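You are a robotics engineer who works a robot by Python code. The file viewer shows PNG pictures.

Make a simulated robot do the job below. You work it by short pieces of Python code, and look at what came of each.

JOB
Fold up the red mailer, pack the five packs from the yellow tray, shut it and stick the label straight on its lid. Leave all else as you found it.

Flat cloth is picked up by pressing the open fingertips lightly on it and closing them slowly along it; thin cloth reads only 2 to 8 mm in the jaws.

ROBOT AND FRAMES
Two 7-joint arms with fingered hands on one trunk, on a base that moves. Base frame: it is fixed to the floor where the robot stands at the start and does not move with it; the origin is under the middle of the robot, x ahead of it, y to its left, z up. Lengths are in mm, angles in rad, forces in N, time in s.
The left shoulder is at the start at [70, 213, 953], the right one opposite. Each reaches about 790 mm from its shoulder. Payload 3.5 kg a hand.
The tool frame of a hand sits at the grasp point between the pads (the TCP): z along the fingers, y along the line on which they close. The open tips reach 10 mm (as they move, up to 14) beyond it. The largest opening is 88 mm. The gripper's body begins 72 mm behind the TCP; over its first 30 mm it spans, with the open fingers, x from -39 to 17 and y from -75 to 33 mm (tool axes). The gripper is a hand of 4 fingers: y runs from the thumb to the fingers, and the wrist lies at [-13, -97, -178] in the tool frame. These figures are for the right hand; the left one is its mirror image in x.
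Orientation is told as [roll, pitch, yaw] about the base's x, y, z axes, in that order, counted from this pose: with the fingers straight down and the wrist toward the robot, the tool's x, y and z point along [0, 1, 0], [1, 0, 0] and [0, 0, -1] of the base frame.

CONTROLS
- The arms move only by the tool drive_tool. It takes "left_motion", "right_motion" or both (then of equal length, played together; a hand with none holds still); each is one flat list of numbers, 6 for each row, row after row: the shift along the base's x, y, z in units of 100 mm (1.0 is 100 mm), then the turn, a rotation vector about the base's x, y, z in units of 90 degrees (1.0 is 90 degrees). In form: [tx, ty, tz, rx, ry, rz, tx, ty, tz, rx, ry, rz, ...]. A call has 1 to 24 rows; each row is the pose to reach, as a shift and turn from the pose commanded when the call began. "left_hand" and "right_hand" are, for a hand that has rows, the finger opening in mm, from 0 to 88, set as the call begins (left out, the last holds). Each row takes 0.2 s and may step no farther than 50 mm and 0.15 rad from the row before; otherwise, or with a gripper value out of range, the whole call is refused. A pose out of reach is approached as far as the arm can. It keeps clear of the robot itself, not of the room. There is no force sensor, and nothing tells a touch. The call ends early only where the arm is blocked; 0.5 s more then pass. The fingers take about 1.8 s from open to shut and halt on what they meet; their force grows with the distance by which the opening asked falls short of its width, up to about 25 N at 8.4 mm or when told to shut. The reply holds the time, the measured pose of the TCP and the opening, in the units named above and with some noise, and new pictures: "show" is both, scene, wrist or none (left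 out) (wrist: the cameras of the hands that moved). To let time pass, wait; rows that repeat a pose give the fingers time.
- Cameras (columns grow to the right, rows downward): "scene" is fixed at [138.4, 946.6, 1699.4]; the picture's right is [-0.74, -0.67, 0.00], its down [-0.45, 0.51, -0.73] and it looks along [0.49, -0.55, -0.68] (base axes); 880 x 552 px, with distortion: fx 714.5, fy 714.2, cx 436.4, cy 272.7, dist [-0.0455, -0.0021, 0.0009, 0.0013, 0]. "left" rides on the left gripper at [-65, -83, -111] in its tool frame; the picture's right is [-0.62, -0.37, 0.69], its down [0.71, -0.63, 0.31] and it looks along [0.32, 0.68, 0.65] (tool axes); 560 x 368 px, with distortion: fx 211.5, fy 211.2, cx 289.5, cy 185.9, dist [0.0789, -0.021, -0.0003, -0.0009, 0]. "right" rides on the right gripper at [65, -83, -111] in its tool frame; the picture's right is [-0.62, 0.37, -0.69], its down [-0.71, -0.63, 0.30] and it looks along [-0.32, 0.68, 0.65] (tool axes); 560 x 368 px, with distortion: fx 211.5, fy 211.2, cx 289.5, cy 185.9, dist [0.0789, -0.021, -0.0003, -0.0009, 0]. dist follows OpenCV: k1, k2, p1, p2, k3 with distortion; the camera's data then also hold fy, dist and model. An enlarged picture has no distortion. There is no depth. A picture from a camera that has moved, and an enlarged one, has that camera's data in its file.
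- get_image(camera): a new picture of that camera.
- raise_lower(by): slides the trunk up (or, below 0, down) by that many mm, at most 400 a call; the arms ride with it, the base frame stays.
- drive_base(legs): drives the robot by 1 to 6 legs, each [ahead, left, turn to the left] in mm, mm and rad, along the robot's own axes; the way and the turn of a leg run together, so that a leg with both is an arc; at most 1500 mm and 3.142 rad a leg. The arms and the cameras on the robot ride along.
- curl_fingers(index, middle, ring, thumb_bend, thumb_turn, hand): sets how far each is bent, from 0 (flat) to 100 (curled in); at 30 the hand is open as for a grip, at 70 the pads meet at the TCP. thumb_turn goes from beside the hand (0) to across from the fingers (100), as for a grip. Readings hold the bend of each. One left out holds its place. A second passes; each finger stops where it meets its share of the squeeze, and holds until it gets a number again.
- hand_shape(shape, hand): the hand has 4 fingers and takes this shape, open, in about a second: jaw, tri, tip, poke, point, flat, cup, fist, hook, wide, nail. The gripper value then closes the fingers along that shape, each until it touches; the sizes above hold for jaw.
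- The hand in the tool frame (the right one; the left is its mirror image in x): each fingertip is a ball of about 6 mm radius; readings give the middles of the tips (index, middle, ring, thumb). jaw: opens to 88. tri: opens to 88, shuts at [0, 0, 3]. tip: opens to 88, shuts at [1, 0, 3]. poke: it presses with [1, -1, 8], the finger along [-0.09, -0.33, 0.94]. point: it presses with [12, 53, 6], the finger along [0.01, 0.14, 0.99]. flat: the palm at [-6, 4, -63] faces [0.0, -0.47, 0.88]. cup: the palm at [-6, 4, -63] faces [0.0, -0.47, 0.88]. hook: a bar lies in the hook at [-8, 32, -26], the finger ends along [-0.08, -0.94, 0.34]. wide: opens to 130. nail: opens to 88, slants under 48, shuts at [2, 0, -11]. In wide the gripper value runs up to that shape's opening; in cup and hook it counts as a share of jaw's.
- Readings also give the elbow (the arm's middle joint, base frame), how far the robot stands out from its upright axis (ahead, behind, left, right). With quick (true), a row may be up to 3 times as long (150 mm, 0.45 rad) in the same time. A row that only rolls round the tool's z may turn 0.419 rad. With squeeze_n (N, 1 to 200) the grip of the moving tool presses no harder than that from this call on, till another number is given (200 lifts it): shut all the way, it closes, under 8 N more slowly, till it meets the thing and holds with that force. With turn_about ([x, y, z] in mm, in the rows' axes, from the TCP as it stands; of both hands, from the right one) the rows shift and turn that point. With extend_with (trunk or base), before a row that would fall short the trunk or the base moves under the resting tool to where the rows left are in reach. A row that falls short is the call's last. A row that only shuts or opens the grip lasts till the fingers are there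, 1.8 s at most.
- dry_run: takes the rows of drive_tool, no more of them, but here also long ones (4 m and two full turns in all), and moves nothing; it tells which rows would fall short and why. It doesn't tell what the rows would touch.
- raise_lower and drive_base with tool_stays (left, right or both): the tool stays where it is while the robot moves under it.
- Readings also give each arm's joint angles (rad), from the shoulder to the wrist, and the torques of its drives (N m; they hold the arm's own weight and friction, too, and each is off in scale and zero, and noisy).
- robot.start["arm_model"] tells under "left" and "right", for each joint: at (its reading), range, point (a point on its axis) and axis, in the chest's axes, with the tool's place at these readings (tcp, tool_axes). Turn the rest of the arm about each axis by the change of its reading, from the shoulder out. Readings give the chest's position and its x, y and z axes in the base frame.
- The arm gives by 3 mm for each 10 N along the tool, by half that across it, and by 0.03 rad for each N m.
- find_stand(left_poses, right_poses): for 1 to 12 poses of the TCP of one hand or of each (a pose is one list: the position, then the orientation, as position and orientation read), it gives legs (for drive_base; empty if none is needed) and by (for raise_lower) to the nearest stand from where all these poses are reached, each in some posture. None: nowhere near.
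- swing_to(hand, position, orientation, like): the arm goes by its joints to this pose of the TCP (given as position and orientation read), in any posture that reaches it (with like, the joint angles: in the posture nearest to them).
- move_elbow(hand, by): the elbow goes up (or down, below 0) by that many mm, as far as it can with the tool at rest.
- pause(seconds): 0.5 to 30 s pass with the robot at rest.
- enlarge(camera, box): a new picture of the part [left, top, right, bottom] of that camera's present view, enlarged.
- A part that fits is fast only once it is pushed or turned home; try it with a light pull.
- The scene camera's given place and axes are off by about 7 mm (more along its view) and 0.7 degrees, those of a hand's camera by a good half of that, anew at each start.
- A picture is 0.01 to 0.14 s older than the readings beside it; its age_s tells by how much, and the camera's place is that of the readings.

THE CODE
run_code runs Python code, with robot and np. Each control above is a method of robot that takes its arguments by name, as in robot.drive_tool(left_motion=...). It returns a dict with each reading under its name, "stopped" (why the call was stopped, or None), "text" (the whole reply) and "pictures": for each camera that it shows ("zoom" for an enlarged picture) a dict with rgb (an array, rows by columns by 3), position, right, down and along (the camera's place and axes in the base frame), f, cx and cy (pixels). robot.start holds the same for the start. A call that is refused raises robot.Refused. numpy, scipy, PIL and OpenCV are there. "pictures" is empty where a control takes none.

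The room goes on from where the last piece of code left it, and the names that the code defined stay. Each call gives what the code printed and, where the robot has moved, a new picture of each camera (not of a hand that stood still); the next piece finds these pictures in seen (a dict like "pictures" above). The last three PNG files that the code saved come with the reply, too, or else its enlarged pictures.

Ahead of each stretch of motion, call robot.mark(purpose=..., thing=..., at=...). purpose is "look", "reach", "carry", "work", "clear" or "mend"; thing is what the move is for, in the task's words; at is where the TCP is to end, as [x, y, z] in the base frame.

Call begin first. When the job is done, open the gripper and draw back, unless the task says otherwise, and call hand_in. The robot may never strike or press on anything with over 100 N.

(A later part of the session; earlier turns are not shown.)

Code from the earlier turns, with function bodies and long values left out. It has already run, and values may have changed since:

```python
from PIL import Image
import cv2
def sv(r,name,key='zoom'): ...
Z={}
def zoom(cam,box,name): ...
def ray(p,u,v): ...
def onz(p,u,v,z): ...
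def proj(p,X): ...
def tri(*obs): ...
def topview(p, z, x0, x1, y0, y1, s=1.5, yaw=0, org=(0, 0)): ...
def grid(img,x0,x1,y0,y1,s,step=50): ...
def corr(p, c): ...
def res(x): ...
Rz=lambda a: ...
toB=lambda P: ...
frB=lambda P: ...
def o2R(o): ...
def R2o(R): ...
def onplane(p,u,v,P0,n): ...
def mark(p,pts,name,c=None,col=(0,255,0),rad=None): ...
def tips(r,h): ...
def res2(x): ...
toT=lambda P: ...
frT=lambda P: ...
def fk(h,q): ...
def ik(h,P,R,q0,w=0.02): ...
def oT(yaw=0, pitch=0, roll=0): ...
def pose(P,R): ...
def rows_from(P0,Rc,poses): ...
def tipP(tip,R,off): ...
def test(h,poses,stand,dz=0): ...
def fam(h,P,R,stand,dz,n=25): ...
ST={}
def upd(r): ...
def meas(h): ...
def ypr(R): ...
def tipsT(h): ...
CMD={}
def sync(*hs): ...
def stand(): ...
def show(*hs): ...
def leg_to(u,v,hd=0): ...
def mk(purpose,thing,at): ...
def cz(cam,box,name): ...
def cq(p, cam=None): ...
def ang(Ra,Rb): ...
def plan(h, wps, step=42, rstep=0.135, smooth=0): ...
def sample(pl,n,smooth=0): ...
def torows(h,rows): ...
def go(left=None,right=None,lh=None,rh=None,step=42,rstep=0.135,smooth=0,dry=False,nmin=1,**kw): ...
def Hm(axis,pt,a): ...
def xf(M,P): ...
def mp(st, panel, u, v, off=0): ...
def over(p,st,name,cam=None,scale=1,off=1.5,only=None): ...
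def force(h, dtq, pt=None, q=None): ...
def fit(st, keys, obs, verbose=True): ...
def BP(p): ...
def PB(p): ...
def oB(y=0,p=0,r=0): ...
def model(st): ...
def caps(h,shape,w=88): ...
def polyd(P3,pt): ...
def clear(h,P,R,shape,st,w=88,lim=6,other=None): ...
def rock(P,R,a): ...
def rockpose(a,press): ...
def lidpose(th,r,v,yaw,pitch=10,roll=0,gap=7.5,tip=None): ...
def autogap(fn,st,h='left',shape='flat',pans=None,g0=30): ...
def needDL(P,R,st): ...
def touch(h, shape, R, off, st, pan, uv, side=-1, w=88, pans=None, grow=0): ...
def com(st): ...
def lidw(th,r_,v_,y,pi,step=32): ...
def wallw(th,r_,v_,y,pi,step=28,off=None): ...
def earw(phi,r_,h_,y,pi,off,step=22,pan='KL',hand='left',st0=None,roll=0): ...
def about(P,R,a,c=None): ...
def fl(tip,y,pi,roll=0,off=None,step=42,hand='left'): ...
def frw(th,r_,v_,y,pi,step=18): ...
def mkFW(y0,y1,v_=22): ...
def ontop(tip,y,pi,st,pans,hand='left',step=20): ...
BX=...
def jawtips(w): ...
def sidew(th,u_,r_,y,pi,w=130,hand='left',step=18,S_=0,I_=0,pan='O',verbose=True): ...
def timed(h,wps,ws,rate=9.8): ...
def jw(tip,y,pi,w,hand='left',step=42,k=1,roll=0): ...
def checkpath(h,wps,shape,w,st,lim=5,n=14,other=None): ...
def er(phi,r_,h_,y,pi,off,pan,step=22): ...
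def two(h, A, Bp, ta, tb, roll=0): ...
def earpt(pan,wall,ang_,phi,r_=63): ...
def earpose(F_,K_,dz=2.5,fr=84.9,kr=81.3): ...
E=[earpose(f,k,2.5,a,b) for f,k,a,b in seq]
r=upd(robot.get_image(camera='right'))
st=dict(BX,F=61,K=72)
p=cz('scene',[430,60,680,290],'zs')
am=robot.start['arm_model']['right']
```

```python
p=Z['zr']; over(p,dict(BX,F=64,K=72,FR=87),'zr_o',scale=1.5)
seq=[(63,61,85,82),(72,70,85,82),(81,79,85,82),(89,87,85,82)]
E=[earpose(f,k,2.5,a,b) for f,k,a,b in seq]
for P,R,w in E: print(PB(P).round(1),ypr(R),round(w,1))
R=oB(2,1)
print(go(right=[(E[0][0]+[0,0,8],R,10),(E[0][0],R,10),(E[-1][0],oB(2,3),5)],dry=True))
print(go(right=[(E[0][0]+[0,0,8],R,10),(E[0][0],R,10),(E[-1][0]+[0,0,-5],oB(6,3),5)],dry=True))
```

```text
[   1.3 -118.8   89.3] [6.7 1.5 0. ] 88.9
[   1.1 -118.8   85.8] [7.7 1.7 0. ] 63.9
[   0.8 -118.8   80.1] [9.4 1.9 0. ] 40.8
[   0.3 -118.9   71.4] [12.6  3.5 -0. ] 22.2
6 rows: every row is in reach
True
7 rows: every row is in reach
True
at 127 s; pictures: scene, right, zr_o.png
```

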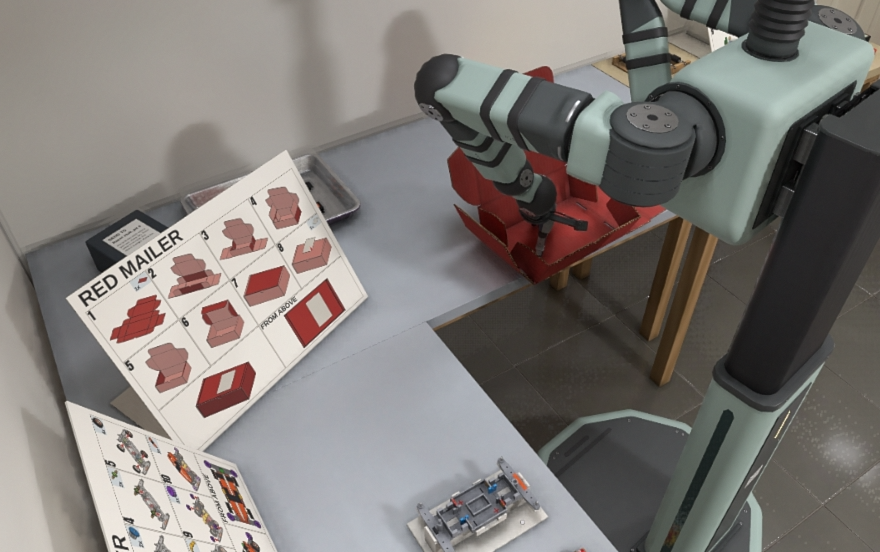

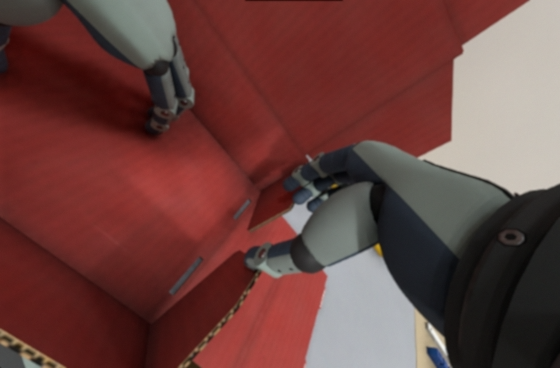

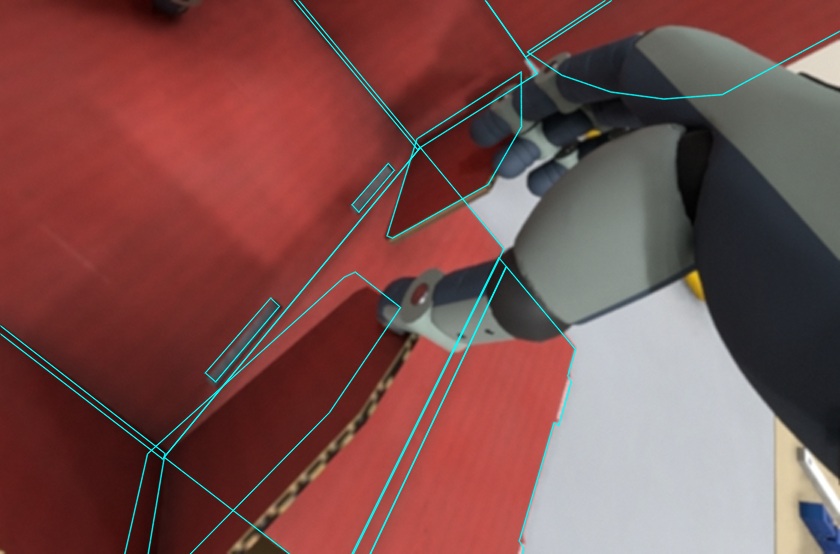

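```python
def earpose(F_,K_,dz=2.5,fr=84.9,kr=81.3,r_=57,yaw=None):
    A=earpt('FR','F',F_,fr,r_); Bq=earpt('KR','K',K_,kr,r_)
    d=np.linalg.norm(A-Bq); w=d-12
    for _ in range(3):
        t=jawtips(w)*[-1,1,1]; w+=d-np.linalg.norm(t[1]-t[3])
    t=jawtips(w)*[-1,1,1]
    P,R=two('right',A+[0,0,6-dz],Bq+[0,0,6-dz],t[3],t[1]); return P,R,w
P,R,w=earpose(62.5,62,0,81,82); print(PB(P),ypr(R),w)
wps=[(CMD['right'][0]+[0,0,12],R,14),(P+[0,0,9],R,6)]
if go(right=wps,dry=True):
    mk('mend','right ears of the red mailer, second try',P)
    go(right=wps,rh=w,nmin=5)
    show('right'); print(PB(tipsT('right')).round(1),ST['right_bend'],ST['right_joint angles'])
```

```text
[  -0.  -120.1   87.4] [8.4 1.2 0. ] 102.20068583735433
2 rows: every row is in reach
right P [ -98.3 -203.8   96.1] ypr [8.4 1.3 0.2] err [-1.5  0.9 -0.3] rot [ 0.2 -0.1  0. ] w 100.3 elbow [ -87.8 -230.8  505.5]
   tips [[-43.2, -190.7, 99.4], [-40.6, -204.0, 98.9], [-37.7, -218.2, 101.2], [-154.2, -211.5, 97.2]] tq [11.73, -0.57, 1.13, 0.94, 0.65, 0.39, 0.16]
[[  54.3 -109.6   99.4]
 [  56.1 -123.    98.9]
 [  58.1 -137.4  101.2]
 [ -57.8 -123.3   97.2]] [26.0, 25.0, 25.0, 8.0, 98.0] [1.874, -0.129, 0.539, 2.438, 1.155, 0.963, 0.993]
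at 129 s; pictures: scene, right
```

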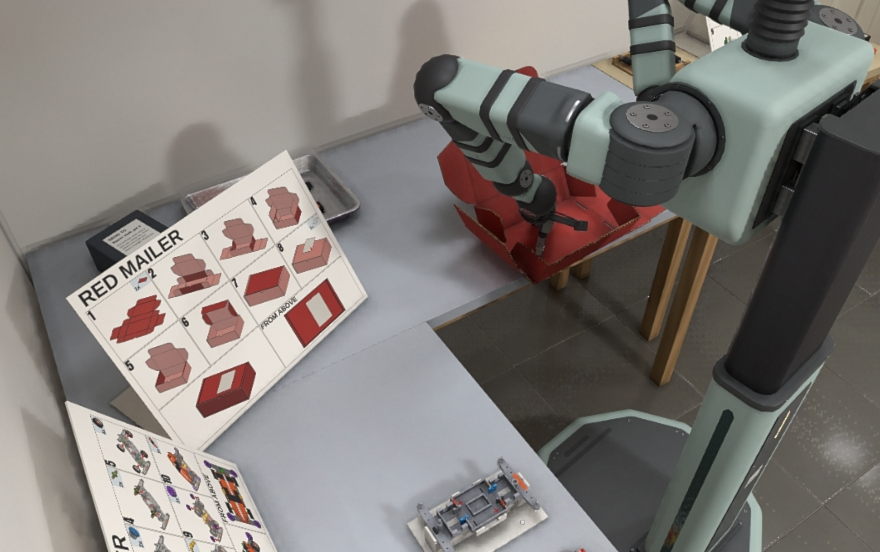

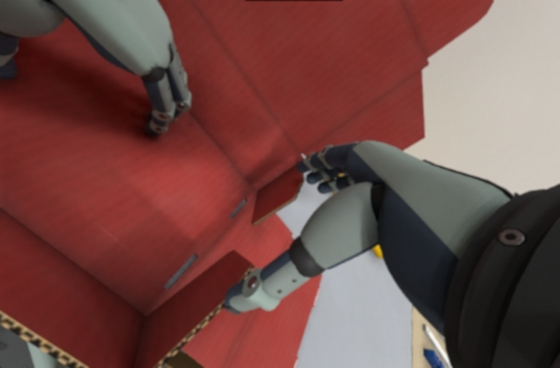

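```python
def dots(p,name,pts,scale=1):
    q=cq(p); im=np.array(Image.open(name+'.png'))
    for X,c,rad in pts:
        uv=(proj(q,X)[0]+0.5)*scale-0.5; d=(X-q['position'])@q['along']
        cv2.circle(im,(int(uv[0]*16),int(uv[1]*16)),int(max(2,rad*q['f']/d*scale)*16),c,1,cv2.LINE_AA,4)
    Image.fromarray(im).save(name+'.png')
st=dict(BX,F=63,K=62,FR=80,KR=82)
p=cz('right',[130,235,300,368],'zr'); over(p,st,'zr_o',scale=2,off=0,only=('FR','KR','base','F'))
dots(p,'zr_o',[(t,(255,255,0),6) for t in tipsT('right')]+[(t-[0,0,14.5],(0,255,0),0) for t in tipsT('right')],2)
p=cz('right',[230,135,360,235],'zr2'); over(p,st,'zr2_o',scale=2,off=0,only=('FR','KR','base','K'))
dots(p,'zr2_o',[(t,(255,255,0),6) for t in tipsT('right')]+[(t-[0,0,14.5],(0,255,0),0) for t in tipsT('right')],2)
p=cz('left',[150,0,430,130],'zl'); over(p,st,'zl_o',scale=2,off=0,only=('FR','KR','base','K'))
dots(p,'zl_o',[(t,(255,255,0),6) for t in tipsT('right')],2)
```

```text
at 129 s; pictures: zr2_o.png, zl.png, zl_o.png
```

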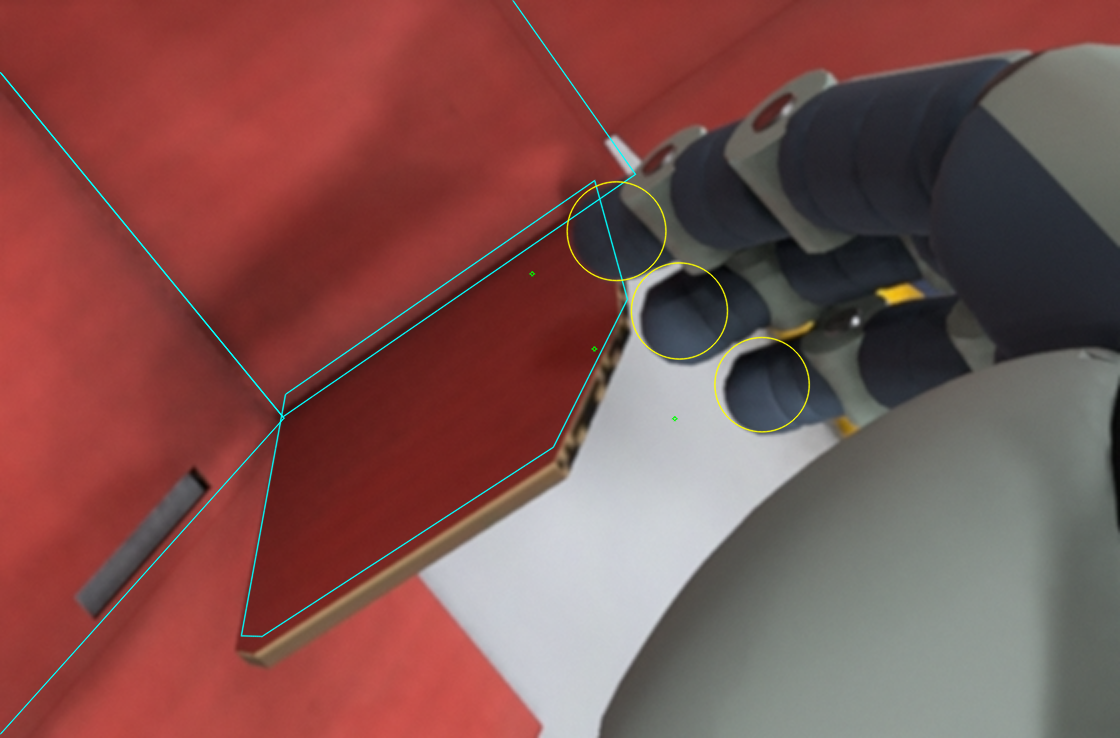

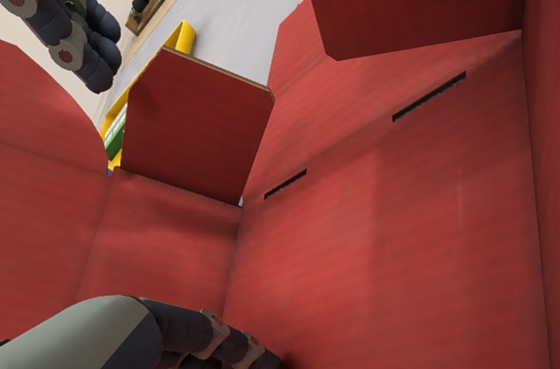

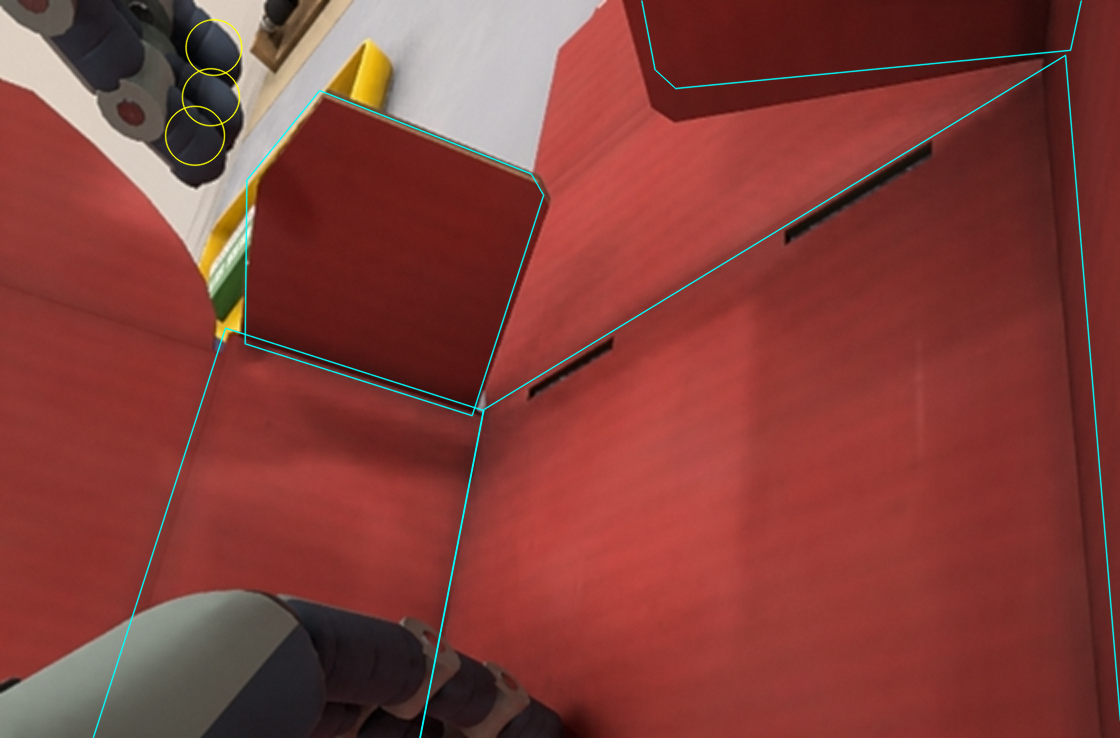

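View zr_o.png

```text
The path zr_o.png is not an absolute path, it should start with `/`. Maybe you meant /zr_o.png?
```

```python
import os; print(os.getcwd())
Image.open('zr_o.png').save('v1.png')
```

```text
/workdir/runs/start0
at 129 s; pictures: v1.png
```

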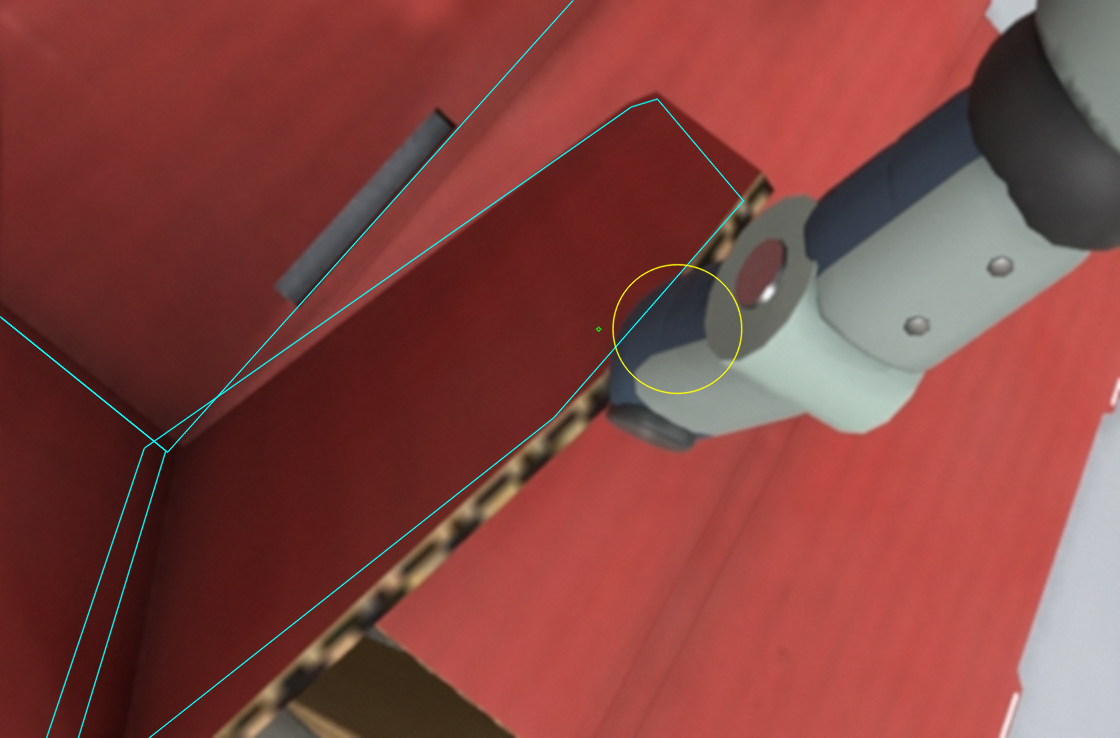

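```python
def fresh():
    r=robot.dry_run(right_motion=[0.]*6); 
    for k,v in r.items():
        if k not in('text','pictures','stopped'): ST[k]=v
    return r
r=fresh(); print([k for k in r]); print(r['text'][:600])
h=lambda x,y:((x+0.5)/2-0.5,(y+0.5)/2-0.5)
obs=[(Z['zr'],'base',(-25.5,-114.3),h(448,117)),(Z['zr'],'base',(-55.5,-114.3),h(285,298)),
(Z['zr2'],'base',(55.5,-114.3),h(201,477)),(Z['zr2'],'base',(25.5,-114.3),h(86,608)),
(Z['zr'],'FR',(-132,-189.5,0),h(766,184)),(Z['zr'],'FR',(-85,-189.5,1.5),h(657,93)),(Z['zr'],'FR',(-145,-164,0),h(545,447)),
(Z['zr2'],'KR',(131.5,-189.5,0),h(564,466)),(Z['zr2'],'KR',(85,-189.5,0),h(257,661)),(Z['zr2'],'KR',(146,-164,0),h(622,315))]
st=fit(dict(BX,F=63,K=62,FR=80,KR=82),['u','v','yaw','F','K','FR','KR'],obs)
print(PB(tipsT('right')).round(1),ST['right_bend'])
for n,pl in (('zr',[(766,184),(545,447),(300,672)]),('zr2',[(564,466),(622,315)])):
    q=cq(Z[n])
    for px in pl: print(n,px,[PB(onz(q,h(*px),z)).round(1).tolist() for z in (81,84,87)])
```

```text
['stopped', 'text', 'every row is in reach', 'right fingertips at the last pose, as now bent (base frame)', 'pictures']
every row is in reach
right fingertips at the last pose, as now bent (base frame): [[709.0, -127.0, 879.0], [707.0, -140.0, 878.0], [705.0, -154.0, 881.0], [595.0, -115.0, 876.0]]
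{'u': -106.8, 'v': -86.8, 'yaw': 4.5, 'F': 63.0, 'K': 62.9, 'D': -1, 'DL': 10.9, 'roll': 0, 'KL': 91, 'T': 0.0, 'tilt': 0, 'FL': 74, 'OL': 46, 'SL': 16, 'IL': 6, 'FR': 81.6, 'KR': 81.4} 
res mm [[-0.6, 0.7], [1.2, -0.9], [-0.3, 0.4], [0.3, -0.5], [-2.4, 2.4], [-0.9, -0.0], [1.6, -1.4], [-1.3, 0.4], [0.9, -0.5], [0.6, -0.1]]
[[  54.3 -109.6   99.4]
 [  56.1 -123.    98.9]
 [  58.1 -137.4  101.2]
 [ -57.8 -123.3   97.2]] [26.0, 25.0, 25.0, 8.0, 98.0]
Traceback (most recent call last):
  File "code107", line 16, in <module>
    for px in pl: print(n,px,[PB(onz(q,h(*px),z)).round(1).tolist() for z in (81,84,87)])
                                 ~~~^^^^^^^^^^^^
TypeError: onz() missing 1 required positional argument: 'z'
at 129 s; pictures: scene
```

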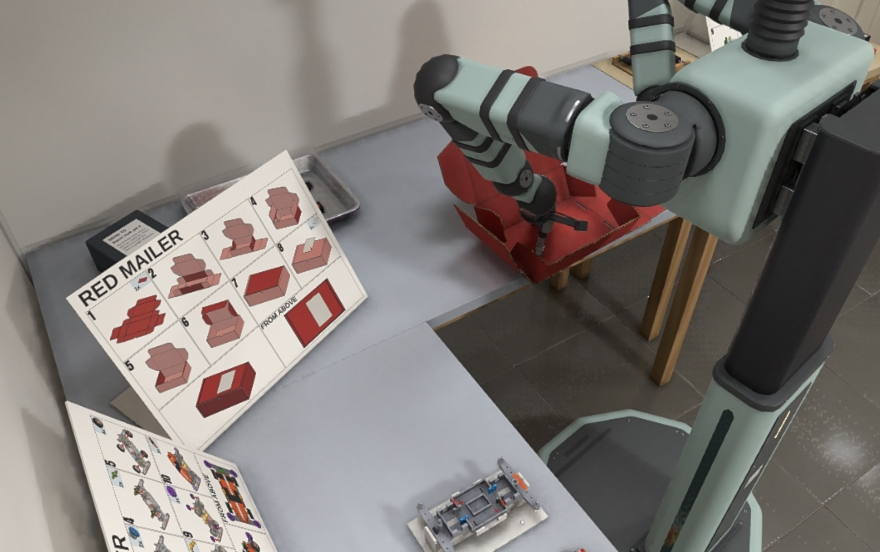

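```python
def tipsnow(hd):
    r=robot.dry_run(**{hd+'_motion':[0.]*6}); k=[k for k in r if 'fingertips' in k and k.startswith(hd)][0]
    return np.array([toT(x) for x in r[k]])
print(PB(tipsnow('right')).round(1), PB(CMD['right'][0]))
for n,pl in (('zr',[(766,184),(545,447),(300,672)]),('zr2',[(564,466),(622,315)])):
    q=cq(Z[n])
    for px in pl: print(n,px,[PB(onz(q,*h(*px),z)).round(1).tolist() for z in (81,84,87)])
for pan,sg in (('FR',-1),('KR',1)):
    print(pan,PB(mp(st,pan,sg*132,-189.5)).round(1),PB(mp(st,pan,sg*145.5,-164)).round(1),PB(mp(st,pan,sg*145.5,-130)).round(1))
```

```text
[[  55.2 -109.8   99.7]
 [  56.2 -122.9   98.7]
 [  57.5 -137.   101.7]
 [ -58.5 -124.4   96.7]] [  -0.  -120.1   96.4]
zr (766, 184) [[-33.5, -131.3, 81.0], [-35.1, -129.7, 84.0], [-36.6, -128.2, 87.0]]
zr (545, 447) [[-68.0, -126.5, 81.0], [-68.7, -125.1, 84.0], [-69.4, -123.7, 87.0]]
zr (300, 672) [[-90.9, -119.5, 81.0], [-91.1, -118.3, 84.0], [-91.2, -117.0, 87.0]]
zr2 (564, 466) [[41.3, -130.3, 81.0], [38.0, -128.8, 84.0], [34.7, -127.3, 87.0]]
zr2 (622, 315) [[69.7, -125.2, 81.0], [65.8, -123.8, 84.0], [61.8, -122.4, 87.0]]
FR [ -38.4 -129.2   83.4] [ -67.  -125.9   84. ] [ -97.1 -121.4   68.7]
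KR [  37.3 -128.2   83.5] [  65.8 -124.    84. ] [  95.6 -118.4   68.7]
at 129 s; pictures: scene
```

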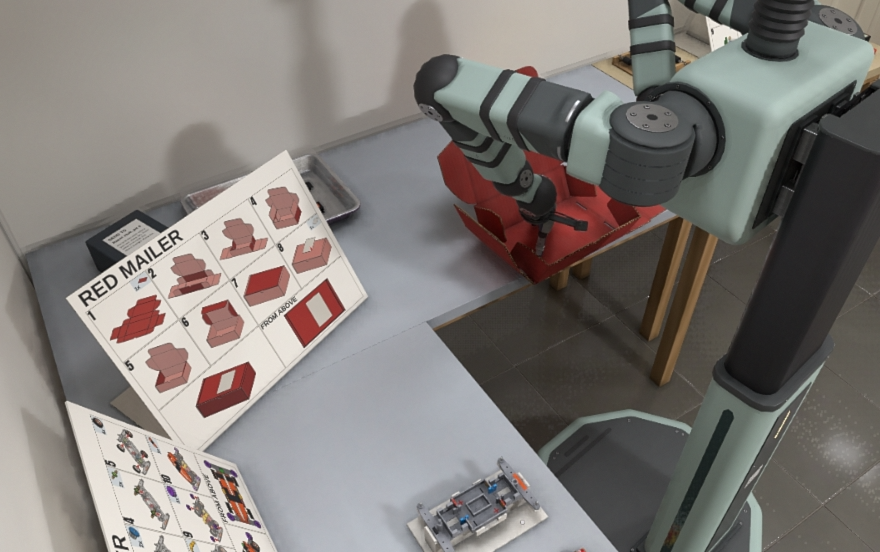

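```python
q=cq(Z['zr'])
for px in [(668,385),(677,328),(650,428)]:
    print(px,[PB(onz(q,*h(*px),z)).round(1).tolist() for z in (92,97)])
p=cz('right',[200,255,290,325],'zr3'); over(p,st,'zr3_o',scale=1.5,off=0,only=('FR',))
dots(p,'zr3_o',[(t,(255,255,0),6) for t in tipsnow('right')],1.5)
```

```text
(668, 385) [[-60.1, -128.4, 92.0], [-61.7, -125.7, 97.0]]
(677, 328) [[-55.8, -125.9, 92.0], [-57.7, -123.4, 97.0]]
(650, 428) [[-63.8, -129.2, 92.0], [-65.3, -126.5, 97.0]]
at 129 s; pictures: scene, zr3.png, zr3_o.png
```

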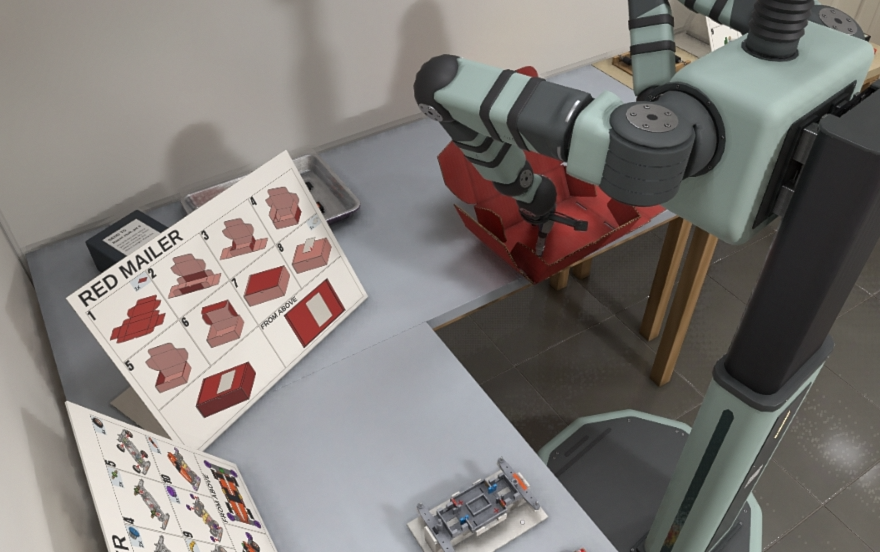

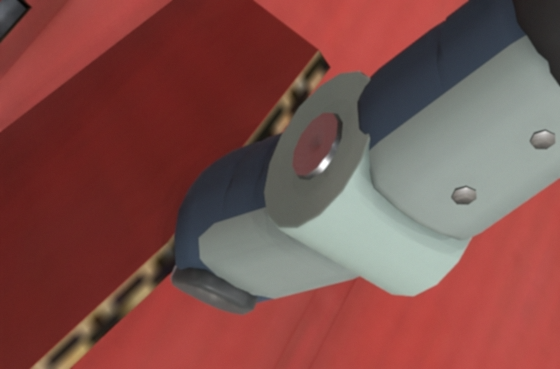

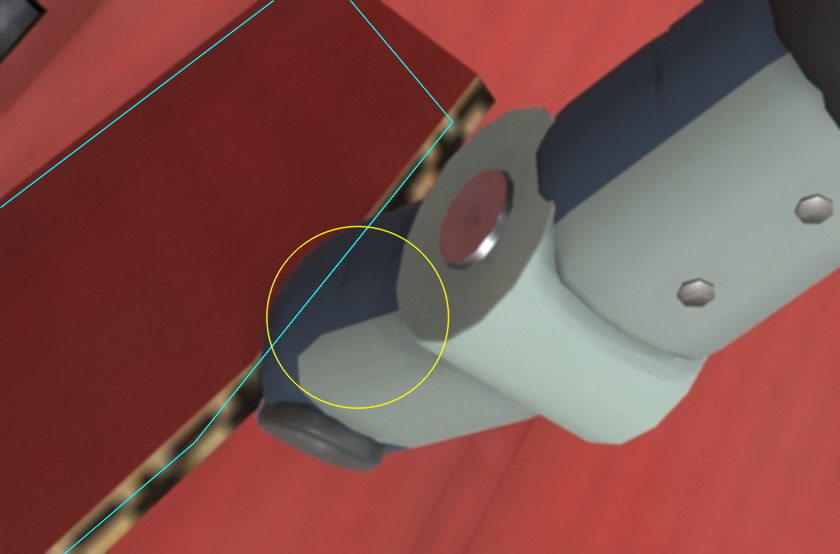

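```python
P0,R0e=CMD['right']
Pc=P0+Rz(np.radians(BX['yaw']))@[0,-2.3,0]
mk('work','front and back wall of the red mailer, raised by their right ears',Pc-[0,0,25])
go(right=[(Pc-[0,0,3],R0e,4),(Pc-[0,0,12],R0e,5)])
print(PB(tipsT('right')).round(1),ST['right_bend'],ST['right_joint torques'])
p=cz('right',[170,150,370,340],'za')
```

```text
[[  55.3 -113.3   89.4]
 [  57.9 -127.5   88.1]
 [  59.1 -141.1   91.3]
 [ -58.  -128.1   87.2]] [26.0, 25.0, 25.0, 5.0, 99.0] [10.29, -0.44, 1.16, 0.63, -0.02, -0.03, 0.16]
at 130 s; pictures: scene, right, za.png
```

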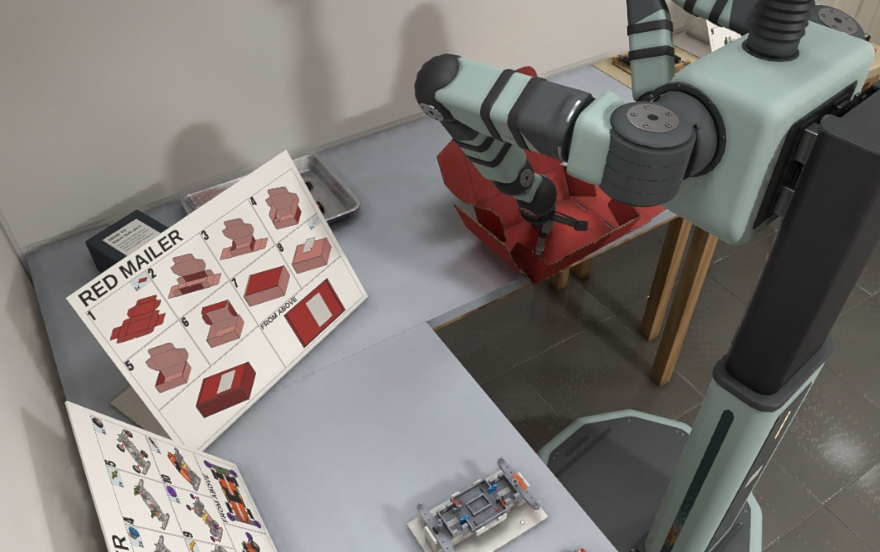

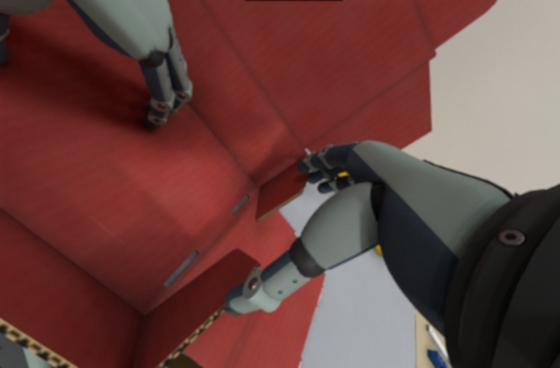

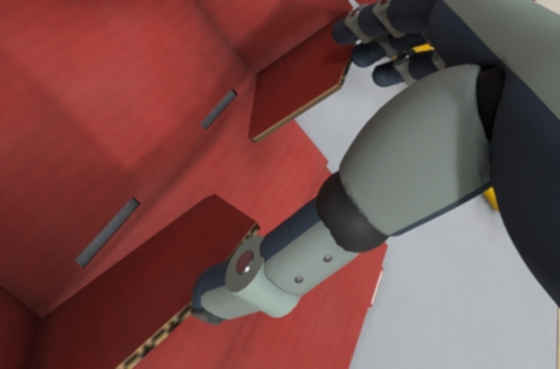

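```python
r=upd(robot.curl_fingers(hand='right',index=36,middle=36,ring=36,thumb_bend=36))
print(PB(tipsT('right')).round(1),ST['right_bend'],ST['right_joint torques'],PB(meas('right')[0]))
p=cz('right',[170,150,370,340],'za')
```

```text
[[  44.8 -113.3   86.9]
 [  56.2 -126.7   89.9]
 [  47.8 -140.5   89.7]
 [ -56.1 -130.5   87.9]] [36.0, 28.0, 36.0, 25.0, 99.0] [9.01, -0.42, 1.04, 0.29, -0.27, -0.1, 0.13] [   1.4 -121.9   87.9]
at 131 s; pictures: scene, right, za.png
```

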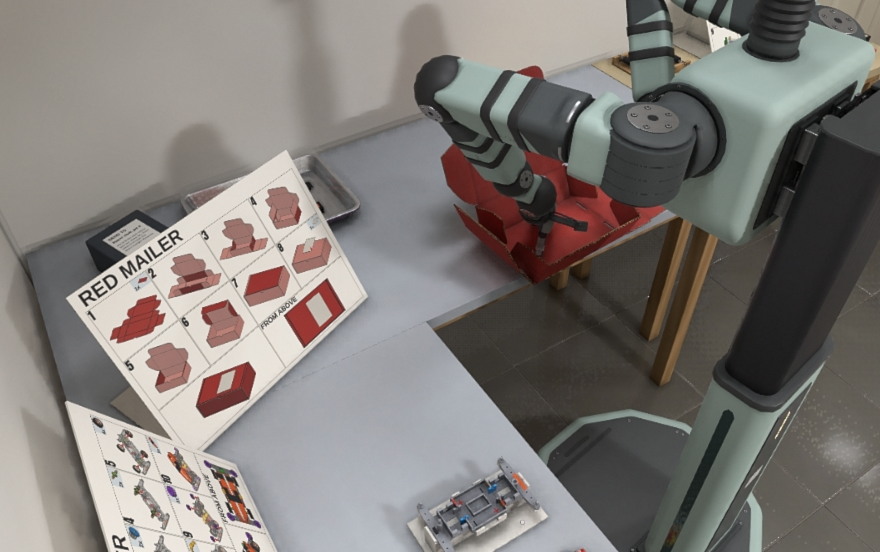

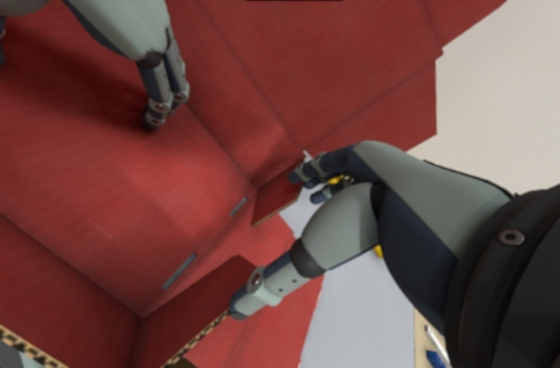

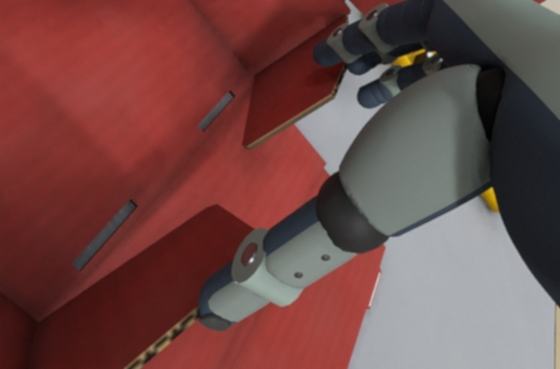

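```python
print(r['text'])
print(PB(tipsnow('right')).round(1),PB(CMD['right'][0]))
p=cz('right',[190,245,300,335],'za'); over(p,dict(st,F=64.5,K=66),'za_o',scale=1.5,off=0,only=('FR','base'))
dots(p,'za_o',[(t,(255,255,0),6) for t in tipsT('right')],1.5)
p=cz('left',[150,0,430,130],'zl'); over(p,dict(st,F=64.5,K=66),'zl_o',scale=2,off=0,only=('FR','KR','base','K'))
Image.open('za_o.png').save('v1.png')
```

```text
t: 130.9
left_position: [688.0, 21.2, 790.8]
left_orientation: [0.002, -0.021, -1.103]
left_gripper_width: 68.4
left_shape: wide
left_bend: [38.0, 38.0, 38.0, 39.0, 98.0]
left_fingertips: [[-4.3, 41.2, 2.9], [9.4, 41.0, 4.0], [23.0, 40.9, -0.1], [0.3, -40.8, 1.7]]
left_joint angles: [1.611, 0.23, 0.515, 1.979, -0.122, 0.602, -1.3]
left_joint torques: [5.66, 0.3, -1.47, 0.1, 0.93, -0.28, -0.06]
left_elbow: [719.3, 270.1, 1210.7]
right_position: [653.9, -126.4, 867.2]
right_orientation: [0.0, -0.035, -0.143]
right_gripper_width: 87.2
right_shape: fingers
right_bend: [36.0, 28.0, 36.0, 25.0, 99.0]
right_fingertips: [[4.7, 43.9, 2.5], [-9.7, 54.2, -0.1], [-22.7, 44.6, -0.2], [-3.4, -58.0, -2.0]]
right_joint angles: [1.84, -0.129, 0.51, 2.41, 1.155, 0.995, 0.988]
right_joint torques: [9.01, -0.42, 1.04, 0.29, -0.27, -0.1, 0.13]
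right_elbow: [658.3, -150.8, 1276.0]
trunk travel left (down, up): [-786.0, 54.0]
robot x, y, heading: [323.6, 56.0, -0.131]
stands out: [431.0, 265.0, 333.0, 272.0]
chest position: [325.8, 55.9, 1223.3]
chest axes: [[0.9909, -0.1347, -0.0005], [0.1347, 0.9909, -0.0005], [0.0005, 0.0004, 1.0]]
[[  42.5 -112.8   81.7]
 [  49.1 -127.7   83.7]
 [  43.9 -140.2   84.7]
 [ -57.1 -130.2   84.7]] [  -0.  -122.4   84.4]
at 131 s; pictures: scene, zl.png, zl_o.png, v1.png
```

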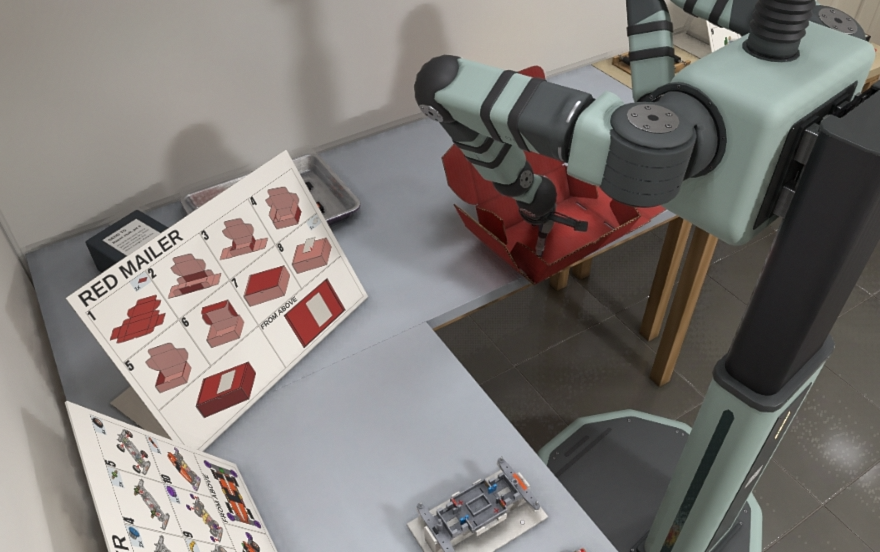

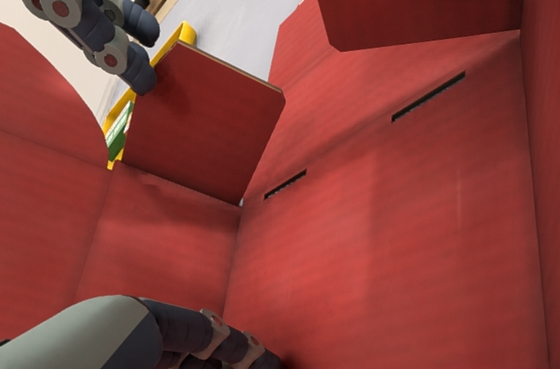

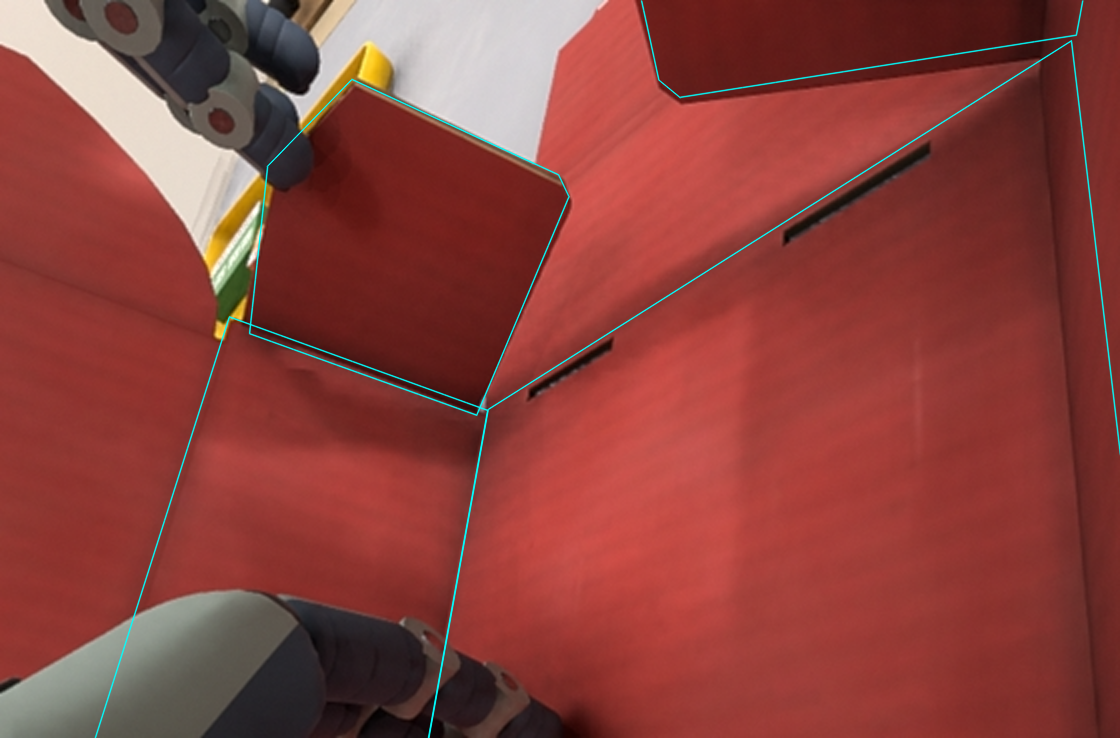

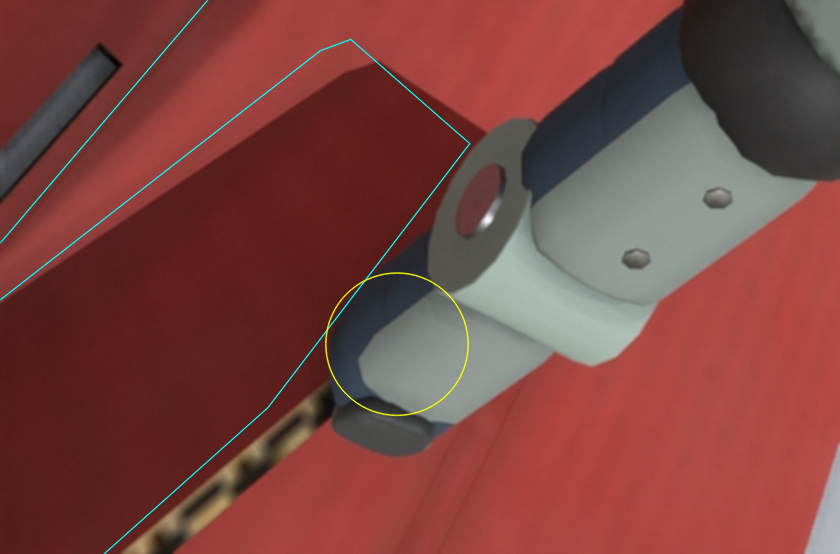

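```python
r=upd(robot.curl_fingers(hand='right',thumb_bend=36))
print(PB(tipsT('right')).round(1),ST['right_bend'],ST['right_joint torques'],PB(meas('right')[0]),ST['right_fingertips'])
p=cz('right',[170,150,370,340],'za')
```

```text
[[  44.9 -113.6   87.3]
 [  52.8 -127.8   89.1]
 [  47.8 -140.9   90. ]
 [ -53.8 -129.6   87. ]] [36.0, 30.0, 36.0, 15.0, 98.0] [9.48, -0.03, 1.09, 0.4, -0.24, -0.18, 0.09] [   1.5 -122.1   88.2] [[4.7, 43.9, 2.5], [-10.1, 50.6, 0.9], [-22.7, 44.6, -0.2], [-2.7, -55.7, -0.8]]
at 132 s; pictures: scene, za.png
```

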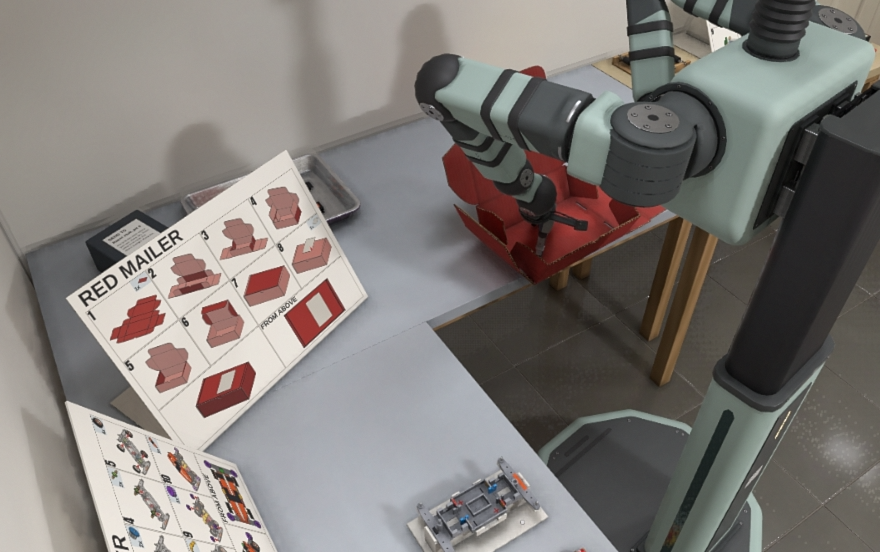

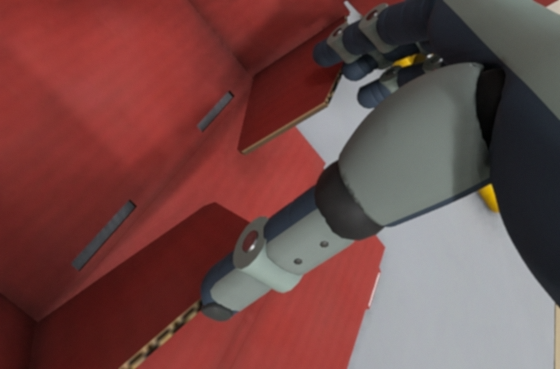

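```python
def rep():
    print(PB(tipsT('right')).round(1).tolist(),ST['right_bend'],ST['right_joint torques'],PB(meas('right')[0]),PB(CMD['right'][0]),ST['right_fingertips'])
r=upd(robot.curl_fingers(hand='right',index=42,middle=43,ring=42,thumb_bend=44)); rep()
print(PB(tipsnow('right')).round(1).tolist())
p=cz('right',[170,150,370,340],'za')
```

```text
[[35.2, -112.5, 83.3], [31.6, -127.5, 84.6], [37.9, -141.1, 87.7], [-53.5, -128.5, 86.5]] [42.0, 46.0, 42.0, 36.0, 99.0] [9.92, -0.03, 1.5, 0.83, -0.17, 0.08, 0.09] [  -1.6 -121.    87.1] [  -0.  -122.4   84.4] [[5.5, 37.3, 4.3], [-9.2, 32.5, 2.9], [-23.3, 37.7, -0.1], [-3.3, -52.4, -0.1]]
[[35.5, -113.4, 80.7], [32.6, -127.5, 81.7], [36.8, -140.8, 84.7], [-53.5, -128.3, 82.7]]
at 134 s; pictures: scene, right, za.png
```

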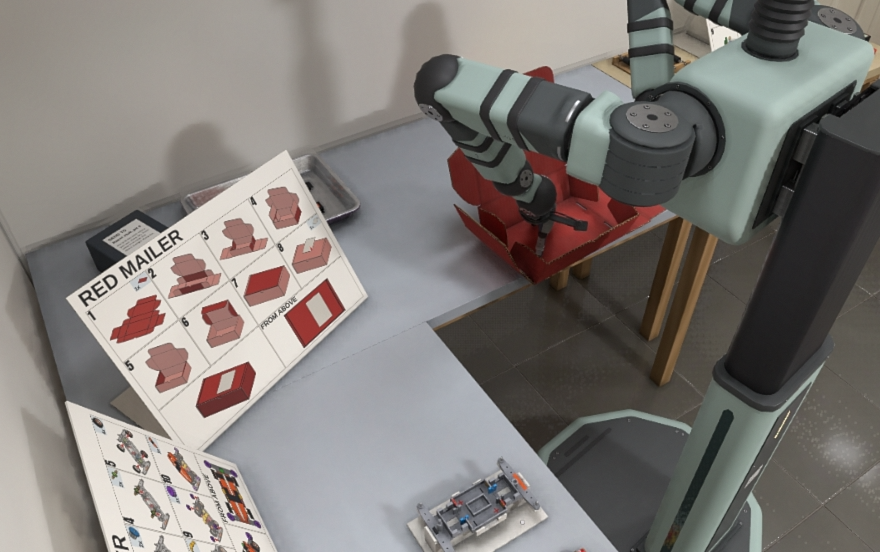

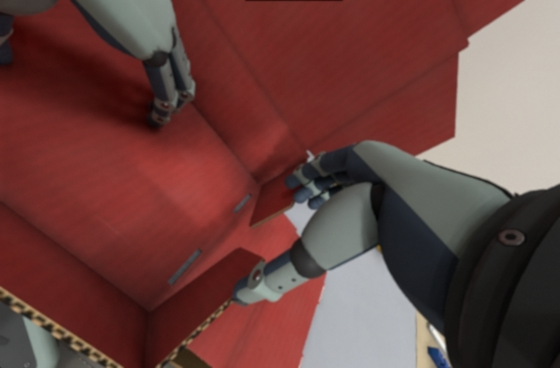

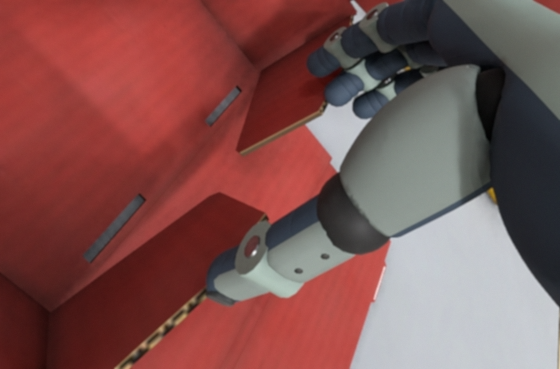

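```python
p=cz('scene',[440,170,600,290],'zs'); over(p,dict(BX,F=66,K=71),'zs_o')
r=robot.get_image(camera='left'); p=r['pictures']['left']; p['cam']='left'; Z['l']=p; over(p,dict(BX,F=66,K=71),'l_o',scale=2)
```

```text
at 134 s; pictures: zs.png, zs_o.png, l_o.png
```

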